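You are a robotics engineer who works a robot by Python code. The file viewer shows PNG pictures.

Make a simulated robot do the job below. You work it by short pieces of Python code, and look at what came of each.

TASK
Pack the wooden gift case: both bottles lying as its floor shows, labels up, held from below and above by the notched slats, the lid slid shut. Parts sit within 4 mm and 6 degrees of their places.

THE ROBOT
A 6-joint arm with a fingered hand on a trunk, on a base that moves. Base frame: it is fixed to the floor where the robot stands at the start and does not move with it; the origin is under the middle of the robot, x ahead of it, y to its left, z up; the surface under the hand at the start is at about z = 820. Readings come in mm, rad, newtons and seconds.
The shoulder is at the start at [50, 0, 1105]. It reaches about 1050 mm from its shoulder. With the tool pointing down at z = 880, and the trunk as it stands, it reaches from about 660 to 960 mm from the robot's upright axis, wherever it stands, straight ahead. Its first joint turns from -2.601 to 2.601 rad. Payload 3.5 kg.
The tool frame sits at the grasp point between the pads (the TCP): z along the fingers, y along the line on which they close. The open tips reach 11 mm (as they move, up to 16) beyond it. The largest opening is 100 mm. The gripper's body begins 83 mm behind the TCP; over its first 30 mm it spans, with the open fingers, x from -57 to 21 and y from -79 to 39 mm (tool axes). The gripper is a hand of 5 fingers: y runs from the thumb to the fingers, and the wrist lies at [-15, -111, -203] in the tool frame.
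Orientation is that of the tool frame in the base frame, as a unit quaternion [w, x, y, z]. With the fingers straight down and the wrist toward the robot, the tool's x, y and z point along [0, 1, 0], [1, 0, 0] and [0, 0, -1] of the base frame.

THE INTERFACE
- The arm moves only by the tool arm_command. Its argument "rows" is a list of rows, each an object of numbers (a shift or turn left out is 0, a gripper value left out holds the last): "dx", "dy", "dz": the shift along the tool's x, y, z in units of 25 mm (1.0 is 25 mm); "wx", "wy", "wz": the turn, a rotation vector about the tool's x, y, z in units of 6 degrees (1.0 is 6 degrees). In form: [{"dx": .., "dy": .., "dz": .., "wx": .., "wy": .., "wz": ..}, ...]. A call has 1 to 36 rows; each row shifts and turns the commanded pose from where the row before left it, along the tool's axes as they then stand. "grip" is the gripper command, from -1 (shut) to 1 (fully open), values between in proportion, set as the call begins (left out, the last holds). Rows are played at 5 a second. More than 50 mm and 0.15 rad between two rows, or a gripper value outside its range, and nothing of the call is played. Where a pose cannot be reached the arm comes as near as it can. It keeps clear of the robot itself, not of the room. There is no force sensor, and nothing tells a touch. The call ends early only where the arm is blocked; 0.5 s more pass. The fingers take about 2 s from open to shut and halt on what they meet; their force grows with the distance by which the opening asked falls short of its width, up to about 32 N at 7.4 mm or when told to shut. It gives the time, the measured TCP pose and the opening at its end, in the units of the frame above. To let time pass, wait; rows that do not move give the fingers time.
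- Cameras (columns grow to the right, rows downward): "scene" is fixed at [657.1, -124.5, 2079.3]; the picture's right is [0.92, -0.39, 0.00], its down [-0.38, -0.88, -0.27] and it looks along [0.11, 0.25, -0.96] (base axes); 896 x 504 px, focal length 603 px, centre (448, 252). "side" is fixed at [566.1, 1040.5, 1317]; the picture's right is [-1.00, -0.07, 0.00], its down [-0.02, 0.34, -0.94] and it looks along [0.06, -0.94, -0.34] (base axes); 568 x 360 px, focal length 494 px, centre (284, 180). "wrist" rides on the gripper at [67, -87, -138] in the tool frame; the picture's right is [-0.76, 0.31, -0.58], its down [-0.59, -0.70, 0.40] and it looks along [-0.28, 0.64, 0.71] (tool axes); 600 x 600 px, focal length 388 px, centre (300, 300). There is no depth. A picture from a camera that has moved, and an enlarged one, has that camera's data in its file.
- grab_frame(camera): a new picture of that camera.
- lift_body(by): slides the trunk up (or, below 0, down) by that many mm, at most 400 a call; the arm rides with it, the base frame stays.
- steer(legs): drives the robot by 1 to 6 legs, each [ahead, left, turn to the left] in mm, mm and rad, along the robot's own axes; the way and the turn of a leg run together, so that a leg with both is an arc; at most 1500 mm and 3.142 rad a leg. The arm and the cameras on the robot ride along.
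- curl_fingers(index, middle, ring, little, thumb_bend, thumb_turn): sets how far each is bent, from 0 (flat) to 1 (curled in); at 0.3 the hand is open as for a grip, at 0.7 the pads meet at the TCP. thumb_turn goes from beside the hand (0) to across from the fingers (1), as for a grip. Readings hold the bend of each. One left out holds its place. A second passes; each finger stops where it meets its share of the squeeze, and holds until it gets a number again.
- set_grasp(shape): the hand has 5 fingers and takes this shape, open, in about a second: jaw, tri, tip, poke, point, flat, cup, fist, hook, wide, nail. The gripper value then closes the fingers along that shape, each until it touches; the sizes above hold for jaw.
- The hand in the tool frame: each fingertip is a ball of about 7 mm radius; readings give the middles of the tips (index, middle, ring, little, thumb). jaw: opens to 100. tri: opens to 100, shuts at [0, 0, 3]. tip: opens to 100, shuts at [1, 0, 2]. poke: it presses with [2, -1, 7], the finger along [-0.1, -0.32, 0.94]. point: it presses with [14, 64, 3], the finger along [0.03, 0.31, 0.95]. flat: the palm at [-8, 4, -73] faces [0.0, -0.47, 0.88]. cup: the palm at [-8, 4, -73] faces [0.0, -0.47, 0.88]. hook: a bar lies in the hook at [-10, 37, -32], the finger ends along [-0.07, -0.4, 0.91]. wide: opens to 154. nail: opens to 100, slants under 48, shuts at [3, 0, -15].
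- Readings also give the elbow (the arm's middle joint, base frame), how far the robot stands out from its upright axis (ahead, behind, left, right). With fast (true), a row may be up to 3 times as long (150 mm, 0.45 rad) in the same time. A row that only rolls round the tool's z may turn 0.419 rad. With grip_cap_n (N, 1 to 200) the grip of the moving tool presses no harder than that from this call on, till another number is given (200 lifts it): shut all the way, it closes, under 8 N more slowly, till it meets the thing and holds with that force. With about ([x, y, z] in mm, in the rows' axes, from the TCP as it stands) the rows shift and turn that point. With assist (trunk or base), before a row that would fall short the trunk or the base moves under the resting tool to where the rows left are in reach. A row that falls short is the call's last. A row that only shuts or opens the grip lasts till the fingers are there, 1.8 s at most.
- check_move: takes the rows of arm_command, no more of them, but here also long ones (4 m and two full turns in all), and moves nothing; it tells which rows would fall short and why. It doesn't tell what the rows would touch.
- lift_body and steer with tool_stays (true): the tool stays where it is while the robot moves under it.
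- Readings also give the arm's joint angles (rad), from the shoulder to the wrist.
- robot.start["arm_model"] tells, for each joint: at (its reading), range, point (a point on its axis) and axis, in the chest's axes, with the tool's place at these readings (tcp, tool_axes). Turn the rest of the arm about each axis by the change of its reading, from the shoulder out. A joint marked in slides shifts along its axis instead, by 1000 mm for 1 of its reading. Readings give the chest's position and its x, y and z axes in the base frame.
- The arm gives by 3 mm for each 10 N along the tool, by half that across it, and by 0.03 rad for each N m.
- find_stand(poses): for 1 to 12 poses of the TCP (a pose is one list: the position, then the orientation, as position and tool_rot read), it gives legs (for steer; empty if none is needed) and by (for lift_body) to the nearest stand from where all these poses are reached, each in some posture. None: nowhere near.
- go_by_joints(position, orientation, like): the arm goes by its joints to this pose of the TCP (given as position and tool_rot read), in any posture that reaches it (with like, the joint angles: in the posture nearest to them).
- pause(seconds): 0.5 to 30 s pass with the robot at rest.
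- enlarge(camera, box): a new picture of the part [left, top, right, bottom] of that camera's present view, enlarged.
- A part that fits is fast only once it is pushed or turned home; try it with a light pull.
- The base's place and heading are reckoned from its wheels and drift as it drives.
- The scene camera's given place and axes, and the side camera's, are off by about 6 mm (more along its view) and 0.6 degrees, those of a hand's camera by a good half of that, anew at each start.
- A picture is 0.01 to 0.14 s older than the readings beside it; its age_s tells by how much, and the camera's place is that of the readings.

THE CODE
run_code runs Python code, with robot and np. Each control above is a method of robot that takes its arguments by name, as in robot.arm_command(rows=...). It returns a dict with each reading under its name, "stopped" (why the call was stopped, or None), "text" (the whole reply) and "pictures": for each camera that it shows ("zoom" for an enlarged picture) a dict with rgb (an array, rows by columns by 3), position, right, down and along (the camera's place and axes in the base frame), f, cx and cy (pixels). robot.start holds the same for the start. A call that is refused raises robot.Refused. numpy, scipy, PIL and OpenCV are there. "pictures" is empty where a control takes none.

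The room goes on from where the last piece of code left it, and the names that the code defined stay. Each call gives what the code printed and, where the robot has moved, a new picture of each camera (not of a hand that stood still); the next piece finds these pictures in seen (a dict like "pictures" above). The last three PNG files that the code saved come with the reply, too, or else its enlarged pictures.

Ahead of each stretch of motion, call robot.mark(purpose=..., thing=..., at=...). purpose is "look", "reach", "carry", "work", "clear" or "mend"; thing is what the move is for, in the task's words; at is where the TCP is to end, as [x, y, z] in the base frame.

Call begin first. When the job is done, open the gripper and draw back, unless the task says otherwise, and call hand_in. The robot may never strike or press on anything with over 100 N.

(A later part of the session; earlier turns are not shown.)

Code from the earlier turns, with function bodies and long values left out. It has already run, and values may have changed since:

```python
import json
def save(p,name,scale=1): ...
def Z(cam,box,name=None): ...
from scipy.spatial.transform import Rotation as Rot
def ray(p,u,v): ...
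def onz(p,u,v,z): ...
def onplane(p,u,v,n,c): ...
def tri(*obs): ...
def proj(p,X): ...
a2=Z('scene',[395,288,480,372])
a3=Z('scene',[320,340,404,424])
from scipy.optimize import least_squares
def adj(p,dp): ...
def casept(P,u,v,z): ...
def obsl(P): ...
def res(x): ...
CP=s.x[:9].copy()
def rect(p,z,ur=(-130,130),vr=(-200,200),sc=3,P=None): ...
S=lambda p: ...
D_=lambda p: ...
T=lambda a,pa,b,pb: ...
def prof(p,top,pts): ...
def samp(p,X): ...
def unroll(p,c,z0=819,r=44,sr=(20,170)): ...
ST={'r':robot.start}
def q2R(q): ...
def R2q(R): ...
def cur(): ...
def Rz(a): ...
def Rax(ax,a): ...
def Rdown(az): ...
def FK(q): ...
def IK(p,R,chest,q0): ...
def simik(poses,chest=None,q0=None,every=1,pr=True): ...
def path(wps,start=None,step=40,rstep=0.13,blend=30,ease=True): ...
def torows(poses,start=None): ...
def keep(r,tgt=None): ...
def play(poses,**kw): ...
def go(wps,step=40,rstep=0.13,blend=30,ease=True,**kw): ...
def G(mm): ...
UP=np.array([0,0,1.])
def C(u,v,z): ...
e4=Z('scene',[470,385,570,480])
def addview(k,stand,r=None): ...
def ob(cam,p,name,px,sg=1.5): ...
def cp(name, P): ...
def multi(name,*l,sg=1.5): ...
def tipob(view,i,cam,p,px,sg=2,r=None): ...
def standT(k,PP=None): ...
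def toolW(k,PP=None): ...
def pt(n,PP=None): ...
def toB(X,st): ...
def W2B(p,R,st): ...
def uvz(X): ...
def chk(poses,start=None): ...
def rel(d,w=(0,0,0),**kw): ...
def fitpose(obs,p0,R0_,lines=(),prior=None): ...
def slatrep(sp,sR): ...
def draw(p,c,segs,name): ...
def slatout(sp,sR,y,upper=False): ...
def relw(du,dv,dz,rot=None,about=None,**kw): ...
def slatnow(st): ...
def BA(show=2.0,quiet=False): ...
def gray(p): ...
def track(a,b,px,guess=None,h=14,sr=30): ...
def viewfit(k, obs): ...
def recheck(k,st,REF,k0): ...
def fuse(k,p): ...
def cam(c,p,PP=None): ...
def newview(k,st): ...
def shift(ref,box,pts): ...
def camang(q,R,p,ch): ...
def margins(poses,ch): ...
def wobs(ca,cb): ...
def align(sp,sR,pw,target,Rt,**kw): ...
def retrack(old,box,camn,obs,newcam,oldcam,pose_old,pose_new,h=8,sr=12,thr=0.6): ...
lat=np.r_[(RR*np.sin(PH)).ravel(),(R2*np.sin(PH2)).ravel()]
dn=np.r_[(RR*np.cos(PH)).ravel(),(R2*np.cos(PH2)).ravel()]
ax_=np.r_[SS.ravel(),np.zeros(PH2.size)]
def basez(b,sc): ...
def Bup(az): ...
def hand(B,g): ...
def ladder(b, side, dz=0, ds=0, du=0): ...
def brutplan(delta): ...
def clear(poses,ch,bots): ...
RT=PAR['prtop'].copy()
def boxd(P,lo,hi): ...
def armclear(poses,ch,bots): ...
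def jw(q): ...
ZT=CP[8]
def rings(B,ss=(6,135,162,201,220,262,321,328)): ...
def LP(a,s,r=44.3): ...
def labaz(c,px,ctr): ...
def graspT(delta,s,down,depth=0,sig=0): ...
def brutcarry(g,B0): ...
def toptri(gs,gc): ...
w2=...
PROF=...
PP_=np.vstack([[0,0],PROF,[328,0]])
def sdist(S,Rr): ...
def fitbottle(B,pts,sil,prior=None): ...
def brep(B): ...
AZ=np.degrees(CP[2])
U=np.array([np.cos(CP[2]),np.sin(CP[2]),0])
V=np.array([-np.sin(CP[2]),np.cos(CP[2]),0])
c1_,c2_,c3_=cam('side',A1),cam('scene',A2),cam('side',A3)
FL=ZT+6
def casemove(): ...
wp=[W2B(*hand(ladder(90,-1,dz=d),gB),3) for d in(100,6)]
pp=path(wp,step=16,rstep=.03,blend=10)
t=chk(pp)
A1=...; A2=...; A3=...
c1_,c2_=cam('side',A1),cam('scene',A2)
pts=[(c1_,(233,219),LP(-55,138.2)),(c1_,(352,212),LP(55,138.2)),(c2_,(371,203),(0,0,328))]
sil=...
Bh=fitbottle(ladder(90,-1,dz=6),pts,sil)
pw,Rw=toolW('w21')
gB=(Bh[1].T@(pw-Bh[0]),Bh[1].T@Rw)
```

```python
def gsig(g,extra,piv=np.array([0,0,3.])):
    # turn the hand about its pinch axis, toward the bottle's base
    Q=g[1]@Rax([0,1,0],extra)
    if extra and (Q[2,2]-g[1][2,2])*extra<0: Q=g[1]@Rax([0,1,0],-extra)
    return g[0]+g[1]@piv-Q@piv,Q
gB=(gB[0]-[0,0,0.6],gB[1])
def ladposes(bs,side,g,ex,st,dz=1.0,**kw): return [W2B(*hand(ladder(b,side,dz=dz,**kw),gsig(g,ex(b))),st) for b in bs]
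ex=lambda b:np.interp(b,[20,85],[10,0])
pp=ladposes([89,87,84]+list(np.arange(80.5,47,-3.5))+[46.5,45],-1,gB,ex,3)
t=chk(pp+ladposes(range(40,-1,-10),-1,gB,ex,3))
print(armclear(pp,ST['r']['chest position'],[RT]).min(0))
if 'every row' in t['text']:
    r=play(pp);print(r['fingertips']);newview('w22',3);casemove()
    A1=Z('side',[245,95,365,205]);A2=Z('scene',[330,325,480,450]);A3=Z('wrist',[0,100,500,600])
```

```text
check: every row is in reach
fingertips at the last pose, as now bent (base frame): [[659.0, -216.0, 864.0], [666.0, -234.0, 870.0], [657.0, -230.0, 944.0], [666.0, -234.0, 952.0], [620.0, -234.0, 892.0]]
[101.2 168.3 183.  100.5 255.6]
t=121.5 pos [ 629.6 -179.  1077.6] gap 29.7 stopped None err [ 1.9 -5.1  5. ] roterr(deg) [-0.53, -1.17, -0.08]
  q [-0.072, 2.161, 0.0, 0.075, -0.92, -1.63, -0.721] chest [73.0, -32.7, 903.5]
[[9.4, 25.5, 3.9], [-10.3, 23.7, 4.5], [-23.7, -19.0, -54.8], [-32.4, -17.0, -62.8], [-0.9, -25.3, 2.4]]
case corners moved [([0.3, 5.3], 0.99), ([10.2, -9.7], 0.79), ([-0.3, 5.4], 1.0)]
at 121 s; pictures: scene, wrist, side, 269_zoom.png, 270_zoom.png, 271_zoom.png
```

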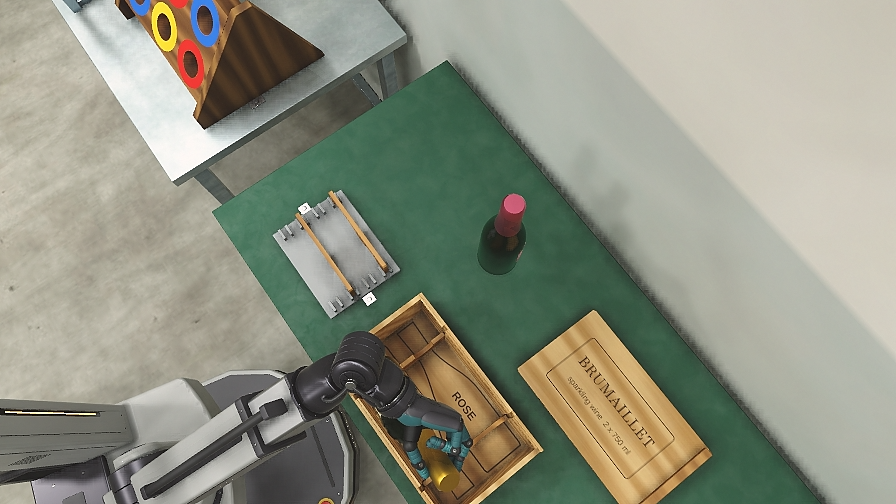

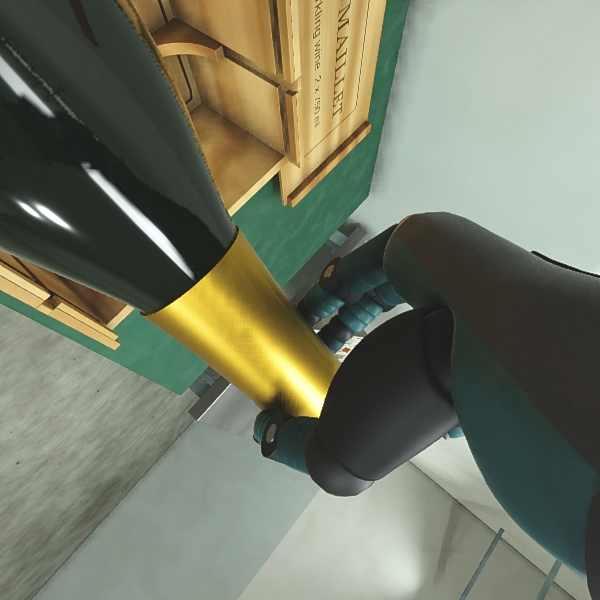

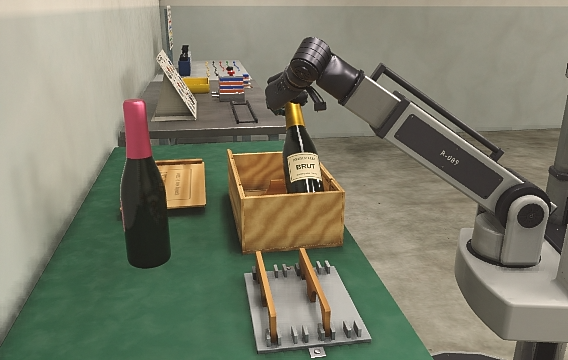

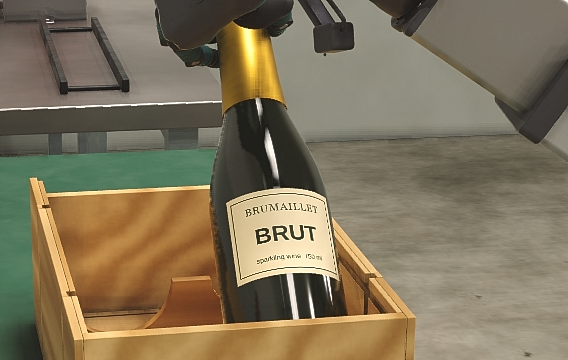

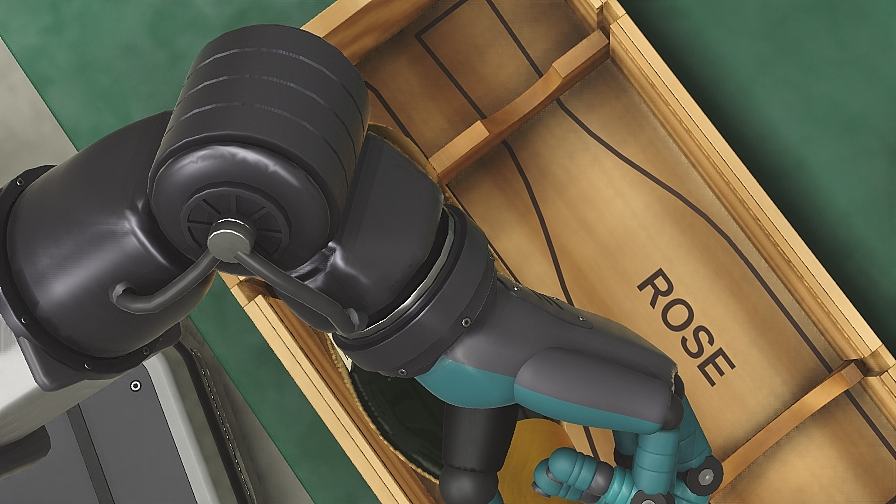

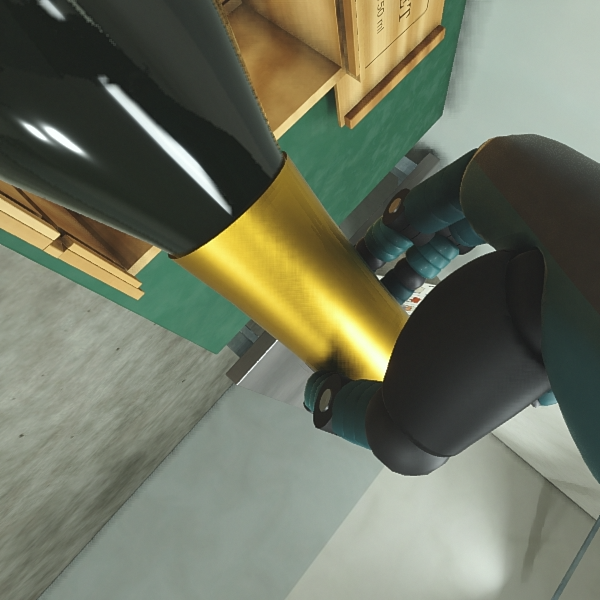

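```python
c1_,c2_,c3_=cam('side',A1),cam('scene',A2),cam('w22',A3)
A4=Z('scene',[410,440,480,504]);c4_=cam('scene',A4)
pts=[(c1_,(226,204),LP(-55,138.2)),(c1_,(326,197),LP(55,138.2)),(c1_,(238,286),LP(-55,73.5)),(c1_,(339,279),LP(55,73.5))]
sil=[(c1_,(210,195)),(c1_,(225,320)),(c1_,(345,310)),(c1_,(222,108)),(c1_,(286,105)),(c1_,(217,40)),(c3_,(287,152)),(c3_,(172,256)),(c3_,(240,52)),(c3_,(20,189)),(c3_,(350,240)),(c3_,(280,347))]
Bh=fitbottle(ladder(45,-1),pts,sil);brep(Bh);brep(ladder(45,-1))
print('beta',np.degrees(np.arcsin(Bh[1][2,2])))
pw,Rw=toolW('w22');g2=(Bh[1].T@(pw-Bh[0]),Bh[1].T@Rw);print(g2[0],np.round(g2[1],3).tolist())
draw(A2,c2_,rings(Bh,(0,6,135,162,222,321,328)),'a.png');draw(A4,c4_,rings(Bh,(222,321,328)),'b.png');draw(A1,c1_,rings(Bh,(0,6,73.5,138,222)),'c.png')
```

```text
res mm [-0.3 -1.4 -0.  -0.1 -0.6  0.1  0.5  0.7  0.1 -1.7 -2.   0.  -0.2 -0.9  0.4 -1.2  0.5  0.4 -1.  -0.1]
base [-48.2 123.1 868.6] top [ -49.1 -101.9 1107.3] label dir(u,v,z) [0.005, 0.728, 0.686]
base [-49.  133.3 864.3] top [ -49.   -98.6 1096.2] label dir(u,v,z) [0.0, 0.707, 0.707]
beta 46.69370496471322
[ -3.8  -0.2 290. ] [[-0.203, -0.489, -0.849], [0.141, -0.872, 0.468], [-0.969, -0.024, 0.245]]
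at 121 s; pictures: a.png, b.png, c.png
```

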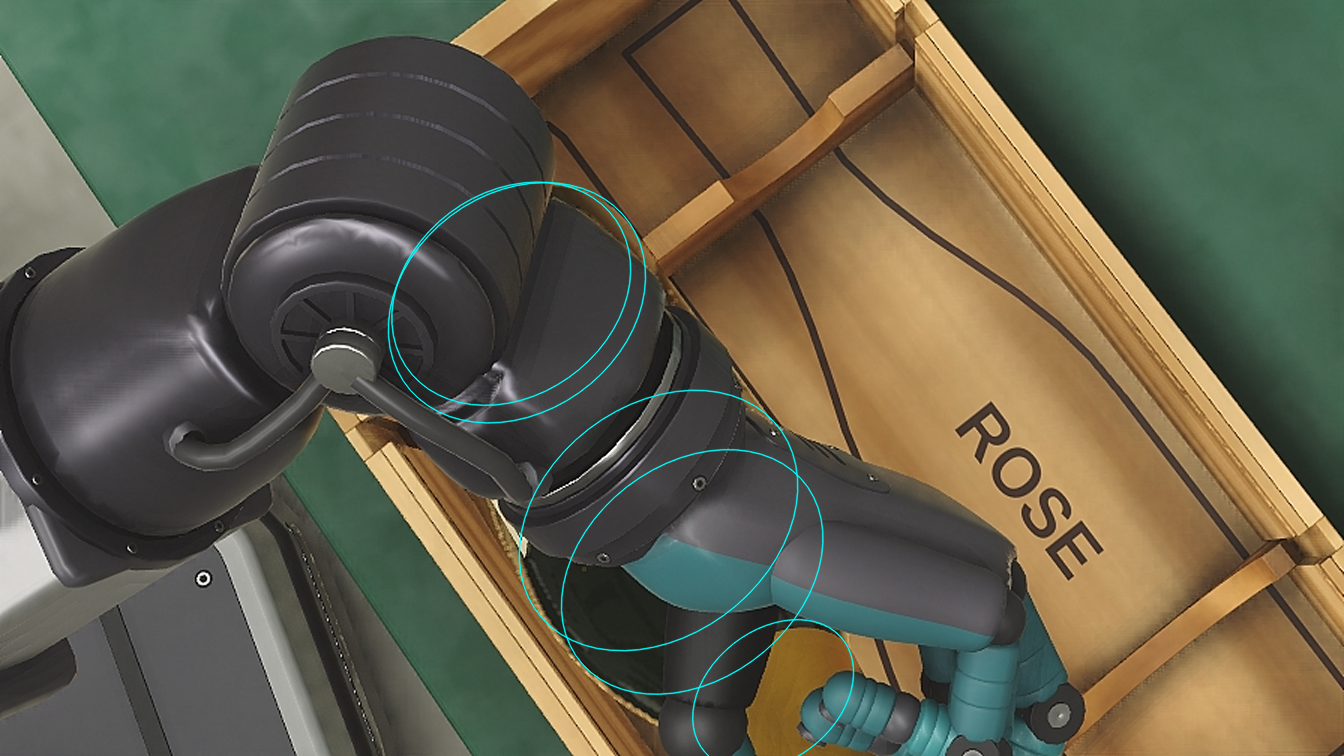

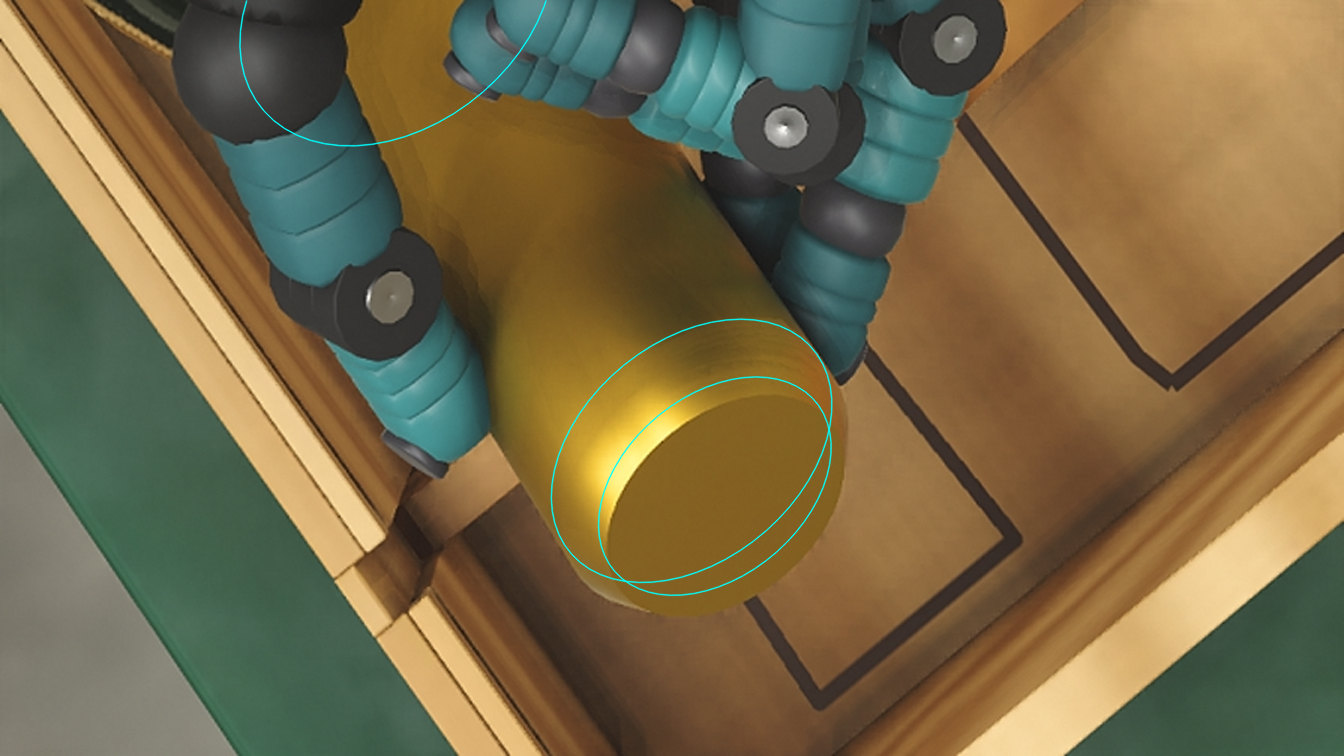

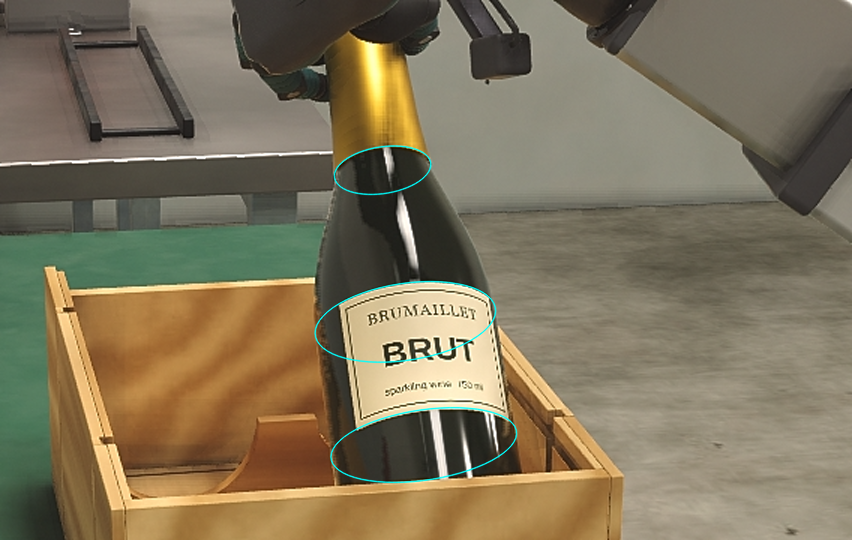

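```python
CP0=CP.copy()
CREF=[(a2,[395,288,480,372],(361,44)),(a3,[320,340,404,424],(252,153)),(e4,[470,385,570,480],(580,359)),(a2,[395,288,480,372],(516,245)),(e4,[470,385,570,480],(428,163))]
def casefit(thr=0.93):
    global U,V,AZ
    A=[];B=[];zs={}
    for ref,box,px in CREF:
        if tuple(box) not in zs: zs[tuple(box)]=Z('scene',box)
        z=zs[tuple(box)];c=cam('scene',z);X=onz(c,*px,CP0[5]);d=X-[CP0[0],CP0[1],0];loc=Rz(-np.degrees(CP0[2]))@d
        q,s=track(ref,z,px,proj(c,C(*loc)),h=14,sr=45)
        if s>thr: A.append(loc);B.append(onz(c,*q,CP0[5]))
    def f(x):
        P=CP.copy();P[:3]=x;return np.concatenate([(casept(P,*a)-b)[:2] for a,b in zip(A,B)])
    s=least_squares(f,CP[:3].copy(),x_scale=[1,1,.01]);CP[:3]=s.x
    AZ=np.degrees(CP[2]);U=np.array([np.cos(CP[2]),np.sin(CP[2]),0]);V=np.array([-np.sin(CP[2]),np.cos(CP[2]),0])
    d=CP[:2]-CP0[:2];print('case shift u,v %.1f %.1f turn %.2f deg, n=%d res %.2f'%(d@U[:2],d@V[:2],np.degrees(CP[2]-CP0[2]),len(A),np.abs(s.fun).max()))
casefit()
pts2=pts+[(c4_,(482,337),(0,0,328))];sil2=sil[:6]+[(c2_,(405,143)),(c2_,(350,372))]
Bh=fitbottle(Bh,pts2,sil2);brep(Bh);print('beta',np.degrees(np.arcsin(Bh[1][2,2])))
g2=(Bh[1].T@(pw-Bh[0]),Bh[1].T@Rw);print(g2[0],np.round(g2[1],3).tolist())
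def contact(b,sc):
    z=basez(b,sc);dz=(basez(b,sc+0.7)-basez(b,sc-0.7))/1.4
    br=np.radians(b);s=sc+ax_*np.cos(br)+dn*np.sin(br);zz=ax_*np.sin(br)-dn*np.cos(br)
    g=np.where((s>57.9)&(s<66.1),51.8-np.sqrt(np.maximum(44.25**2-lat**2,0)),0);i=np.argmax(g-zz)
    w=abs(lat[i]) if g[i]>0 else 0;tl=w/np.sqrt(44.25**2-w*w);inp=np.sqrt((1+dz*dz)/(1+dz*dz+tl*tl))
    return z,w,np.degrees(np.arctan(dz)),inp
for off in(0,-9.5):
  for b in(90,80,70,60,50,45,40,30,20):
    sc=max(41*np.sin(np.radians(b)),44*np.sin(np.radians(b))-6*np.cos(np.radians(b)))+off
    z,w,sl,inp=contact(b,sc);print(off,b,'sc %.1f z %.1f w %.0f slope %.0f slides if mu<%.2f (axial push), case stays if mu<%.2f'%(sc,z,w,sl,inp*np.tan(np.radians(min(89,90-b+sl))),inp*np.tan(np.radians(sl+30))))
```

```text
case shift u,v -0.0 5.5 turn -0.10 deg, n=4 res 0.10
res mm [-0.  -1.6 -0.2 -0.  -0.4  0.2  0.1  1.   0.   0.1  0.  -1.9 -1.3  0.1 -0.3 -0.7 -0.  -5.2]
base [-49.5 110.3 865.6] top [ -49.5 -109.8 1108.8] label dir(u,v,z) [-0.007, 0.741, 0.671]
beta 47.858191613901965
[ -2.3  -0.8 287.2] [[-0.181, -0.497, -0.849], [0.141, -0.867, 0.477], [-0.973, -0.033, 0.227]]
0 90 sc 44.0 z 30.7 w 42 slope 45 slides if mu<0.45 (axial push), case stays if mu<1.64
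0 80 sc 42.3 z 32.7 w 41 slope 39 slides if mu<0.50 (axial push), case stays if mu<1.14
0 70 sc 39.3 z 33.8 w 40 slope 32 slides if mu<0.61 (axial push), case stays if mu<0.90
0 60 sc 35.5 z 34.8 w 38 slope 24 slides if mu<0.78 (axial push), case stays if mu<0.78
0 50 sc 31.4 z 36.1 w 32 slope 23 slides if mu<1.39 (axial push), case stays if mu<0.94
0 45 sc 29.0 z 37.0 w 26 slope 21 slides if mu<1.80 (axial push), case stays if mu<1.00
0 40 sc 26.4 z 37.8 w 13 slope 18 slides if mu<2.34 (axial push), case stays if mu<1.06
0 30 sc 20.5 z 36.7 w 5 slope 33 slides if mu<56.99 (axial push), case stays if mu<1.97
0 20 sc 14.0 z 39.3 w 0 slope 0 slides if mu<2.75 (axial push), case stays if mu<0.58
-9.5 90 sc 34.5 z 23.0 w 34 slope 46 slides if mu<0.79 (axial push), case stays if mu<3.03
-9.5 80 sc 32.8 z 25.6 w 32 slope 28 slides if mu<0.57 (axial push), case stays if mu<1.18
-9.5 70 sc 29.8 z 27.8 w 28 slope 30 slides if mu<0.98 (axial push), case stays if mu<1.42
-9.5 60 sc 26.0 z 29.8 w 18 slope 24 slides if mu<1.29 (axial push), case stays if mu<1.29
-9.5 50 sc 21.9 z 31.9 w 13 slope 24 slides if mu<2.00 (axial push), case stays if mu<1.34
-9.5 45 sc 19.5 z 31.1 w 8 slope 45 slides if mu<56.86 (axial push), case stays if mu<3.78
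-9.5 40 sc 16.9 z 31.4 w 0 slope 0 slides if mu<1.19 (axial push), case stays if mu<0.58
-9.5 30 sc 11.0 z 35.5 w 0 slope 0 slides if mu<1.73 (axial push), case stays if mu<0.58
-9.5 20 sc 4.5 z 39.3 w 0 slope 0 slides if mu<2.75 (axial push), case stays if mu<0.58
at 121 s; pictures: 274_zoom.png, 275_zoom.png, 276_zoom.png
```

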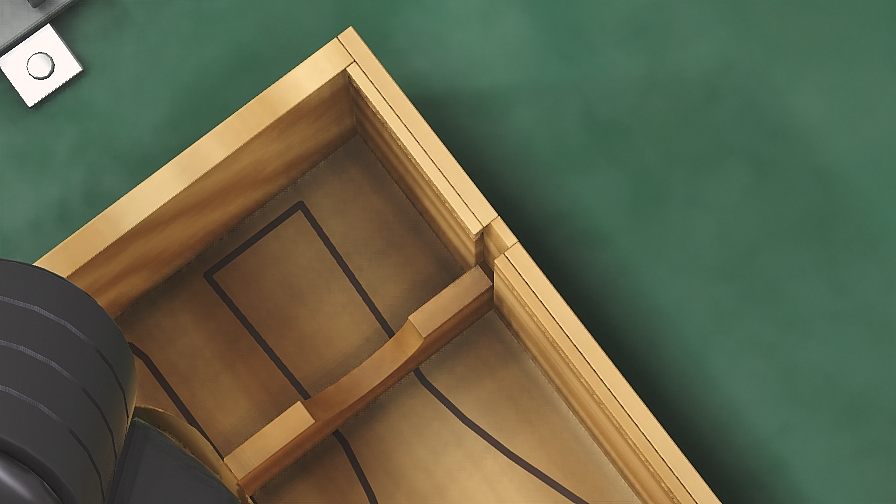

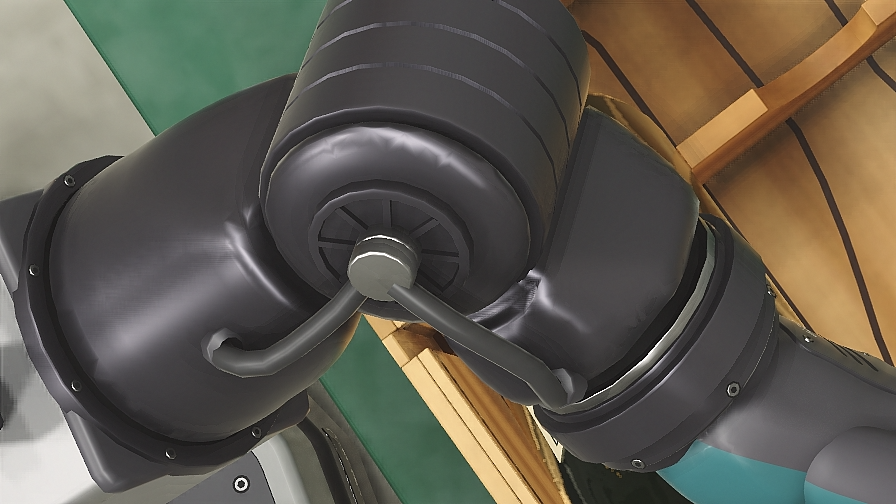

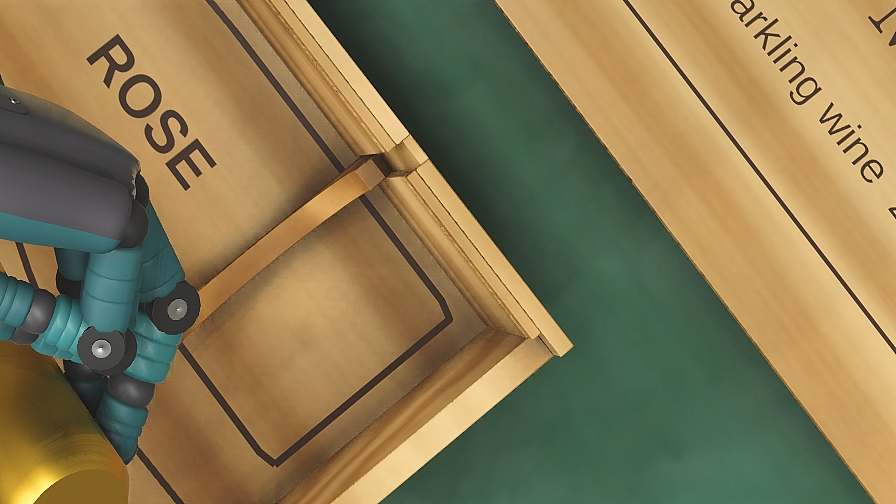

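```python
A5=Z('scene',[375,335,425,385]);A6=Z('scene',[365,395,435,465])
```

```text
at 121 s; pictures: 277_zoom.png, 278_zoom.png
```

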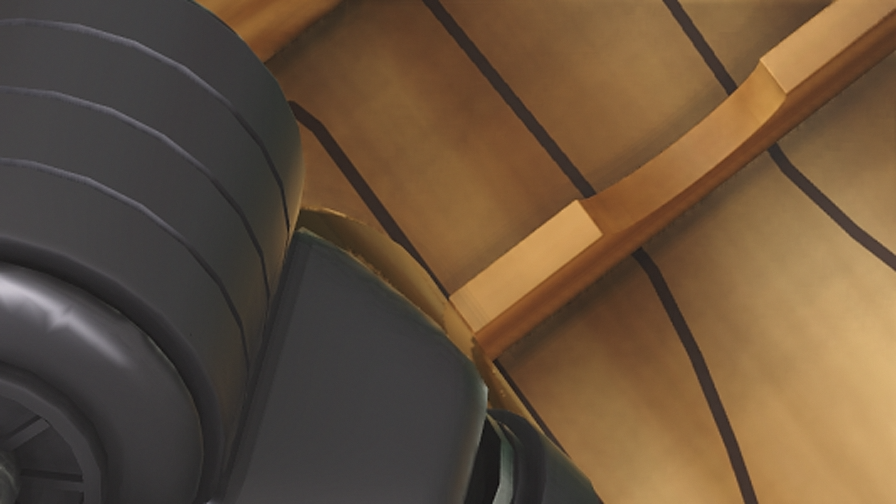

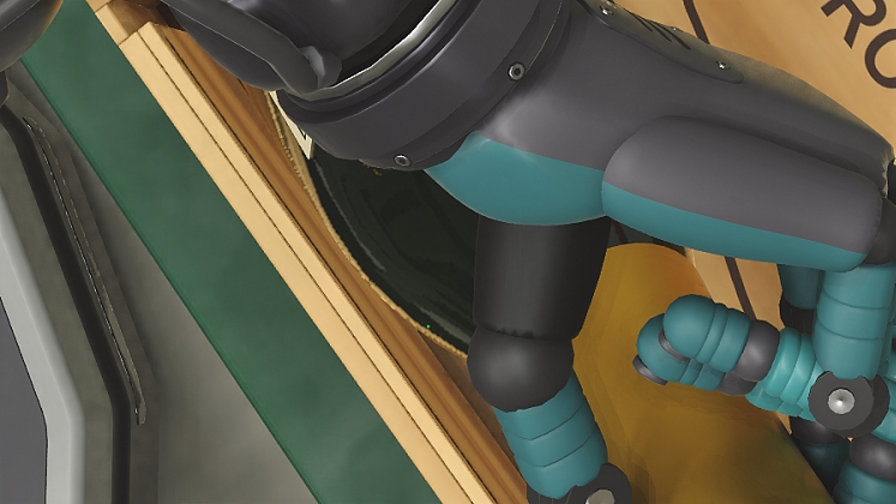

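```python
c5_,c6_=cam('scene',A5),cam('scene',A6)
pts2=pts+[(c4_,(483,337),(0,0,328)),(c6_,(309,157),LP(55,138.2))]
sil2=sil[:6]+[(c5_,(320,208)),(c5_,(397,243)),(c5_,(440,292)),(c6_,(350,258)),(c6_,(430,340))]
Bh=fitbottle(Bh,pts2,sil2);brep(Bh);bet=np.degrees(np.arcsin(Bh[1][2,2]));sc=162.3-uvz(Bh[0])[1];print('beta',bet,'sc',sc,'z',Bh[0][2]-FL,'model',contact(bet,sc))
g2=(Bh[1].T@(pw-Bh[0]),Bh[1].T@Rw);print(g2[0],np.round(g2[1],3).tolist())
draw(A5,c5_,rings(Bh,(0,6,40)),'a.png')
```

```text
res mm [-0.5 -0.8 -0.1 -0.  -0.7  0.3  0.5  0.4 -0.   0.1 -0.4  0.3  0.5 -1.3 -2.4  0.2 -0.1 -0.8  0.2 -0.2 -0.  -0.6  1.5]
base [-48.9 117.4 868.7] top [ -49.7 -110.2 1104.8] label dir(u,v,z) [0.02, 0.72, 0.694]
beta 46.04504611298367 sc 44.878104631096335 z 41.353718147775226 model (np.float64(42.714699069652724), np.float64(42.07740926237356), np.float64(20.85941423590238), np.float64(0.32892088899394484))
[ -0.5  -0.9 289.9] [[-0.216, -0.474, -0.854], [0.138, -0.88, 0.454], [-0.967, -0.02, 0.255]]
at 121 s; pictures: a.png
```

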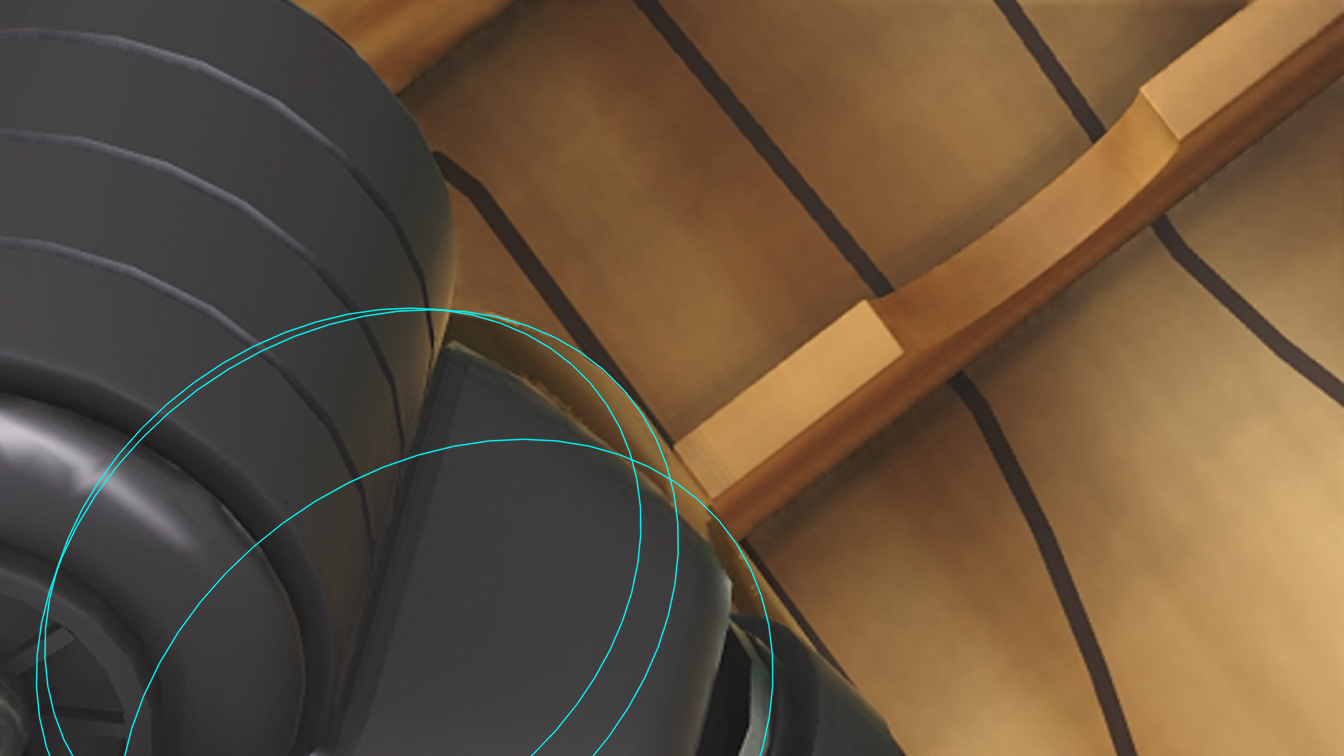

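```python
import re
def tipsof(rows):
    t=robot.check_move(rows=rows)['text'];return np.array(json.loads(re.search(r'\(base frame\): (\[\[.*\]\])',t).group(1)))
def cmdpose():
    T0=tipsof([{}]);x=(tipsof([{'dx':120}])-T0).mean(0);z=(tipsof([{'dz':120}])-T0).mean(0)
    z/=np.linalg.norm(z);x-=z*(x@z);x/=np.linalg.norm(x);R=np.array([x,np.cross(z,x),z]).T
    return (T0-np.array(ST['r']['fingertips'])@R.T).mean(0),R
pc,Rc=cmdpose();p,R=cur();print('cmd-meas',pc-p,np.round(np.degrees(Rot.from_matrix(Rc@R.T).as_rotvec()),2).tolist())
def playabs(poses,**kw):
    rows=torows(poses,cmdpose())
    for i in range(0,len(rows),36):
        r=robot.arm_command(rows=rows[i:i+36],**kw);kw.pop('grip',None)
        keep(r,poses[min(i+35,len(poses)-1)])
        if r['stopped'] or 'out of reach' in r['text']: print(r['text']);break
    return r
def chkabs(poses): return 'every row' in chk(poses,cmdpose())['text']
def lad2(b,side,sc,z,du=0):
    f=side*V;br=np.radians(b);Zb=np.cos(br)*f+np.sin(br)*UP;Xb=-np.sin(br)*f+np.cos(br)*UP
    return C(side*49+du,-side*162.3,FL)+f*sc+UP*z,np.array([Xb,np.cross(Zb,Xb),Zb]).T
gB=(np.array([0,-0.7,290.5]),g2[1])
bs=[47,50,54,58,62,66,70,74,78,82,86,88]
pp=[]
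for b in bs:
    sc=57.9-18*np.sin(np.radians(b));pp.append(W2B(*hand(lad2(b,-1,sc,basez(b,sc)-1+max(0,b-74)*0.5),gB),3))
robot.mark(purpose='mend',thing='Brut bottle',at=pp[-1][0].tolist())
if chkabs(pp):
    r=playabs(pp);print(r['fingertips']);newview('w23',3);casefit()
    A1=Z('side',[265,105,355,205]);A2=Z('scene',[320,325,420,410]);A3=Z('wrist',[0,100,500,600])
```

```text
Traceback (most recent call last):
  File "code91", line 9, in <module>
    pc,Rc=cmdpose();p,R=cur();print('cmd-meas',pc-p,np.round(np.degrees(Rot.from_matrix(Rc@R.T).as_rotvec()),2).tolist())
          ~~~~~~~^^
  File "code91", line 6, in cmdpose
    T0=tipsof([{}]);x=(tipsof([{'dx':120}])-T0).mean(0);z=(tipsof([{'dz':120}])-T0).mean(0)
                       ~~~~~~^^^^^^^^^^^^^^
  File "code91", line 4, in tipsof
    t=robot.check_move(rows=rows)['text'];return np.array(json.loads(re.search(r'\(base frame\): (\[\[.*\]\])',t).group(1)))
      ~~~~~~~~~~~~~~~~^^^^^^^^^^^
Refused: 120 is not a number from -60 to 60
at 121 s; pictures: scene, wrist, side
```

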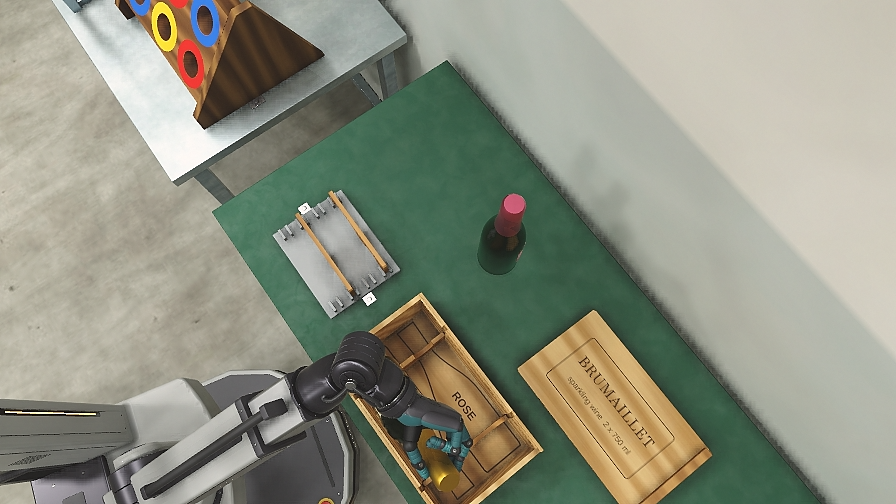

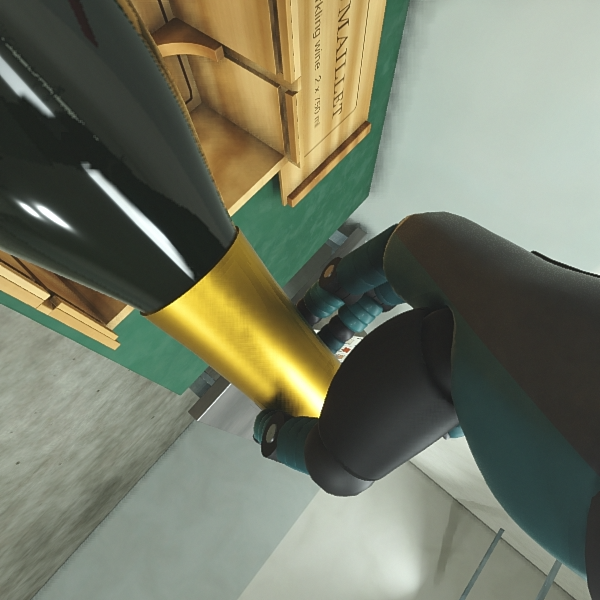

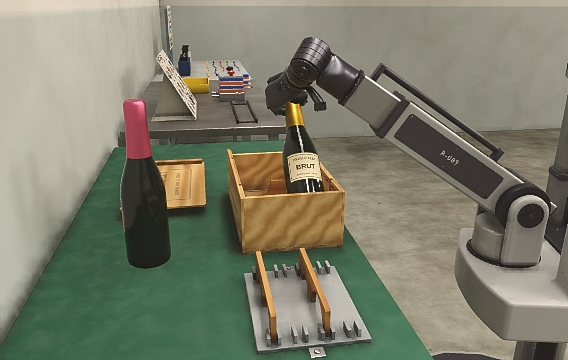

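```python
def cmdpose():
    T0=tipsof([{}]);x=(tipsof([{'dx':56}])-T0).mean(0);z=(tipsof([{'dz':56}])-T0).mean(0)
    z/=np.linalg.norm(z);x-=z*(x@z);x/=np.linalg.norm(x);R=np.array([x,np.cross(z,x),z]).T
    return (T0-np.array(ST['r']['fingertips'])@R.T).mean(0),R
pc,Rc=cmdpose();p,R=cur();print('cmd-meas',pc-p,np.round(np.degrees(Rot.from_matrix(Rc@R.T).as_rotvec()),2).tolist())
def playabs(poses,**kw):
    rows=torows(poses,cmdpose())
    for i in range(0,len(rows),36):
        r=robot.arm_command(rows=rows[i:i+36],**kw);kw.pop('grip',None)
        keep(r,poses[min(i+35,len(poses)-1)])
        if r['stopped'] or 'out of reach' in r['text']: print(r['text']);break
    return r
def chkabs(poses): return 'every row' in chk(poses,cmdpose())['text']
def lad2(b,side,sc,z,du=0):
    f=side*V;br=np.radians(b);Zb=np.cos(br)*f+np.sin(br)*UP;Xb=-np.sin(br)*f+np.cos(br)*UP
    return C(side*49+du,-side*162.3,FL)+f*sc+UP*z,np.array([Xb,np.cross(Zb,Xb),Zb]).T
gB=(np.array([0,-0.7,290.5]),g2[1])
bs=[47,50,54,58,62,66,70,74,78,82,86,88]
pp=[]
for b in bs:
    sc=57.9-18*np.sin(np.radians(b));pp.append(W2B(*hand(lad2(b,-1,sc,basez(b,sc)-1+max(0,b-74)*0.5),gB),3))
robot.mark(purpose='mend',thing='Brut bottle',at=pp[-1][0].tolist())
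if np.linalg.norm(pc-p)<12 and chkabs(pp):
    r=playabs(pp);print(r['fingertips']);newview('w23',3);casefit()
    A1=Z('side',[265,105,355,205]);A2=Z('scene',[320,325,420,410]);A3=Z('wrist',[0,100,500,600])
```

```text
cmd-meas [-1.8  5.3 -2.9] [0.45, 0.65, -0.03]
check: every row is in reach
fingertips at the last pose, as now bent (base frame): [[602.0, 0.0, 1143.0], [603.0, 4.0, 1162.0], [575.0, 73.0, 1162.0], [580.0, 82.0, 1169.0], [555.0, 14.0, 1154.0]]
t=124.3 pos [ 579.2   11.4 1152.1] gap 30.0 stopped None err [-0.4  0.3  0.5] roterr(deg) [0.27, -0.27, 0.36]
  q [-0.583, 2.011, 0.0, 0.045, -1.784, -1.651, -0.623] chest [73.5, -32.1, 902.8]
[[7.8, 24.5, 4.6], [-10.1, 23.9, 3.9], [-23.7, -19.0, -54.8], [-32.4, -17.0, -62.8], [2.1, -25.6, 3.2]]
case shift u,v -0.0 5.3 turn -0.10 deg, n=5 res 0.13
at 124 s; pictures: scene, wrist, side, 296_zoom.png, 297_zoom.png, 298_zoom.png
```

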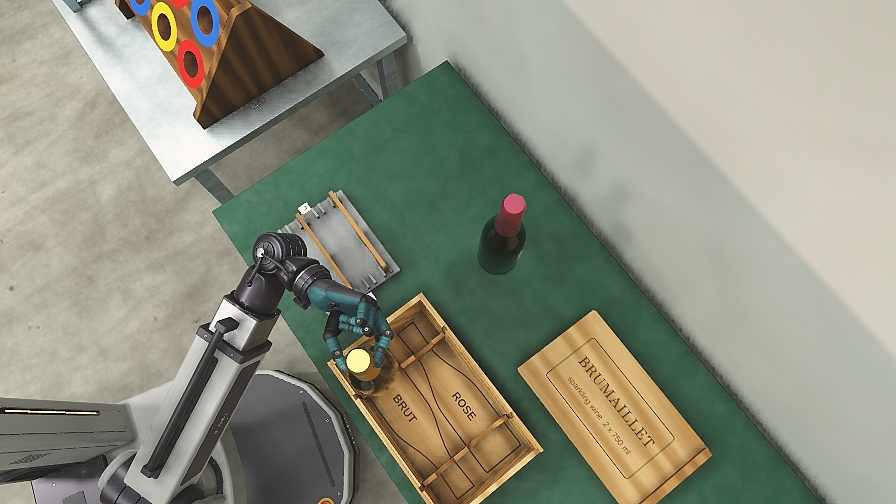

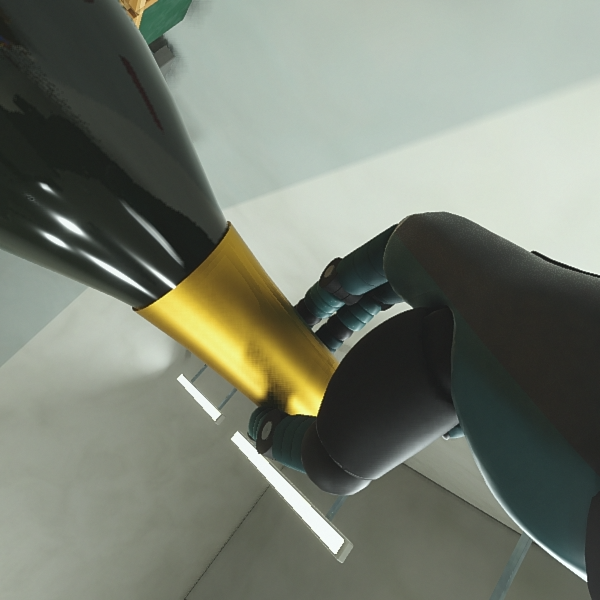

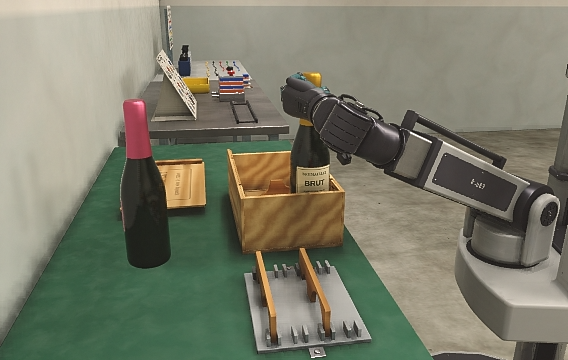

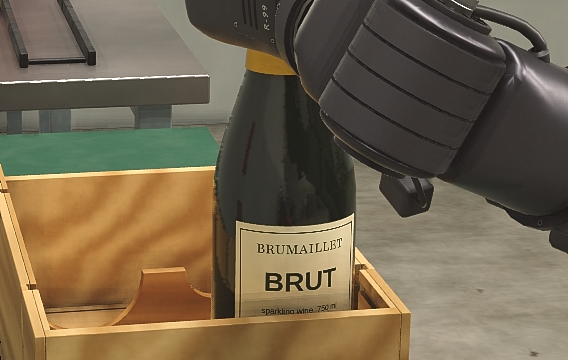

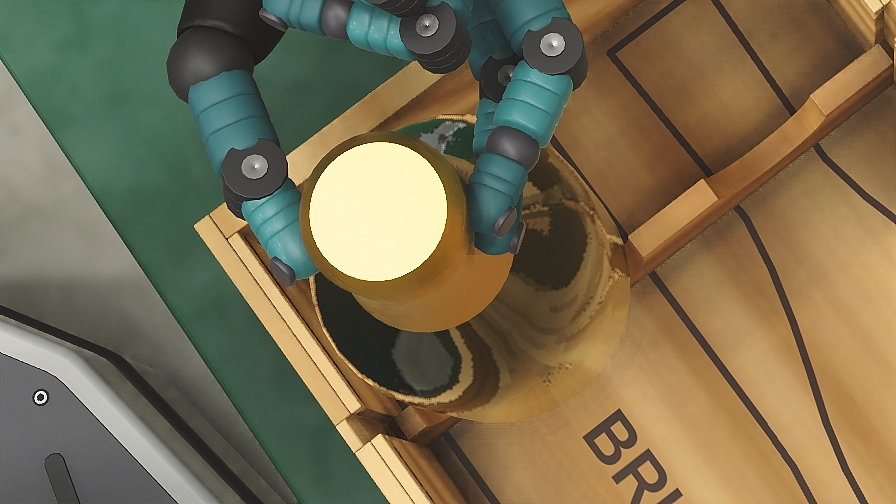

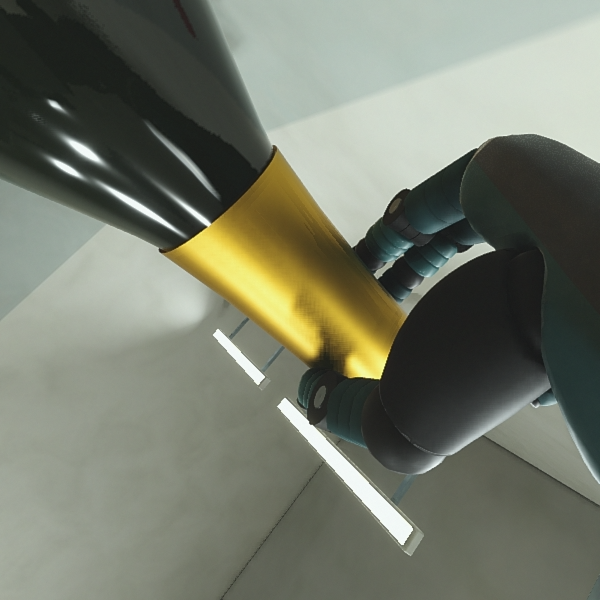

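```python
import inspect
print(gB)
print(ST['r']['text'])
A1=Z('side',[265,105,355,205]);A2=Z('scene',[320,325,420,410])
```

```text
(array([  0. ,  -0.7, 290.5]), array([[-0.2, -0.5, -0.9],
       [ 0.1, -0.9,  0.5],
       [-1. , -0. ,  0.3]]))
time: 124.3
position: [579.2, 11.4, 1152.1]
tool_rot: [-0.476, -0.482, -0.397, 0.619]
finger_gap: 30.0
shape: tri
bend: [0.56, 0.57, 1.0, 1.0, 0.55, 1.0]
fingertips: [[7.8, 24.5, 4.6], [-10.1, 23.9, 3.9], [-23.7, -19.0, -54.8], [-32.4, -17.0, -62.8], [2.1, -25.6, 3.2]]
joint angles: [-0.583, 2.011, 0.0, 0.045, -1.784, -1.651, -0.623]
elbow: [444.8, 180.9, 1082.6]
joints allow a turn about the tool's z of: [1.92, -0.175]
trunk travel left (down, up): [-398.0, 312.0]
robot x, y, heading: [75.3, -32.5, 0.007]
stands out: [572.0, 338.0, 314.0, 310.0]
chest position: [73.5, -32.1, 902.8]
chest axes: [[1.0, 0.0082, 0.0002], [-0.0082, 1.0, -0.0013], [-0.0002, 0.0013, 1.0]]
at 124 s; pictures: 300_zoom.png, 301_zoom.png
```

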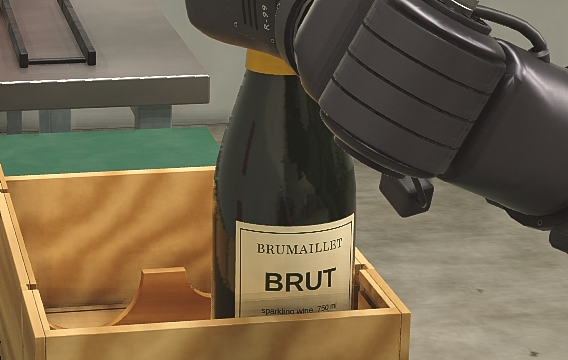

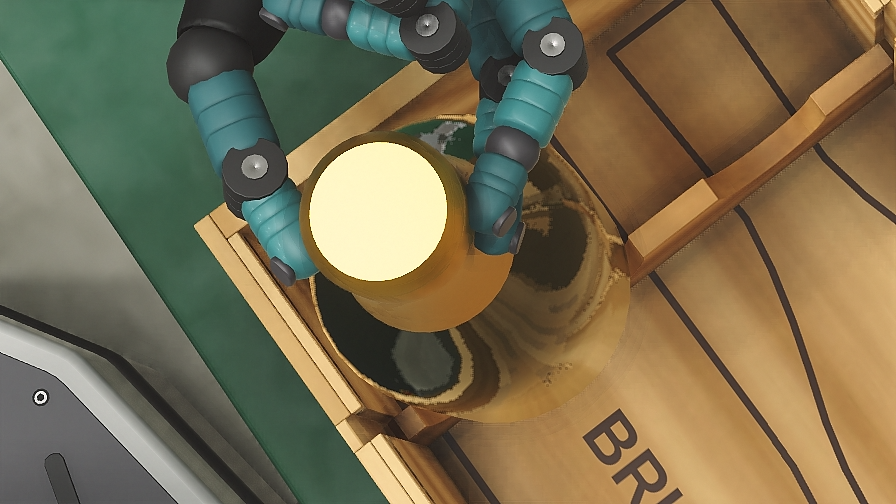

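```python
casefit()
c1=cam('side',A1);c2=cam('scene',A2)
pw,Rw=toolW('w23')
B0=(pw-Rw@gB[1].T@gB[0],Rw@gB[1].T);brep(B0)
pts=[(c1,np.array([236,221.]),LP(-55,138.2)),(c1,np.array([355,213.]),LP(55,138.2)),(c2,np.array([378,211.]),(0,0,328))]
for c,px,X in pts: print(px,proj(c,B0[0]+B0[1]@np.array(X)))
sil=[(c1,p) for p in [(214,200),(357,190),(213,300),(246,68)]]+[(c2,p) for p in [(629,290),(505,422),(590,380),(330,335),(400,397),(550,143)]]
B1=fitbottle(B0,pts,sil);brep(B1)
g3=(B1[1].T@(pw-B1[0]),B1[1].T@Rw);print(np.round(g3[0],1),np.round(g3[1],3).tolist())
draw(A1,c1,rings(B1),'a.png');draw(A2,c2,rings(B1),'b.png')
print('PROF',PROF.tolist())
```

```text
case shift u,v 0.0 5.3 turn -0.09 deg, n=5 res 0.03
base [-47.2 124.2 861.2] top [ -49.3  111.8 1189. ] label dir(u,v,z) [-0.005, 0.999, 0.038]
[236. 221.] [234.3 214.2]
[355. 213.] [354.7 208.3]
[378. 211.] [373.4 211.4]
res mm [ 0.   0.   0.1  0.2 -0.1 -0.2 -0.8  0.4 -0.9 -0.2  0.3  0.2  0.1 -0.9 -1.3  0.4]
base [-49.1 119.6 857. ] top [ -48.5  112.  1184.9] label dir(u,v,z) [-0.03, 0.999, 0.023]
[  0.4  -0.2 294.6] [[-0.198, -0.495, -0.846], [0.135, -0.869, 0.477], [-0.971, -0.019, 0.239]]
PROF [[0.0, 41.0], [6.0, 44.0], [135.0, 44.0], [150.0, 42.6], [162.0, 40.6], [182.0, 35.0], [201.0, 29.6], [222.0, 24.0], [262.0, 22.2], [297.0, 20.8], [321.0, 20.0], [328.0, 16.5]]
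at 124 s; pictures: a.png, b.png
```

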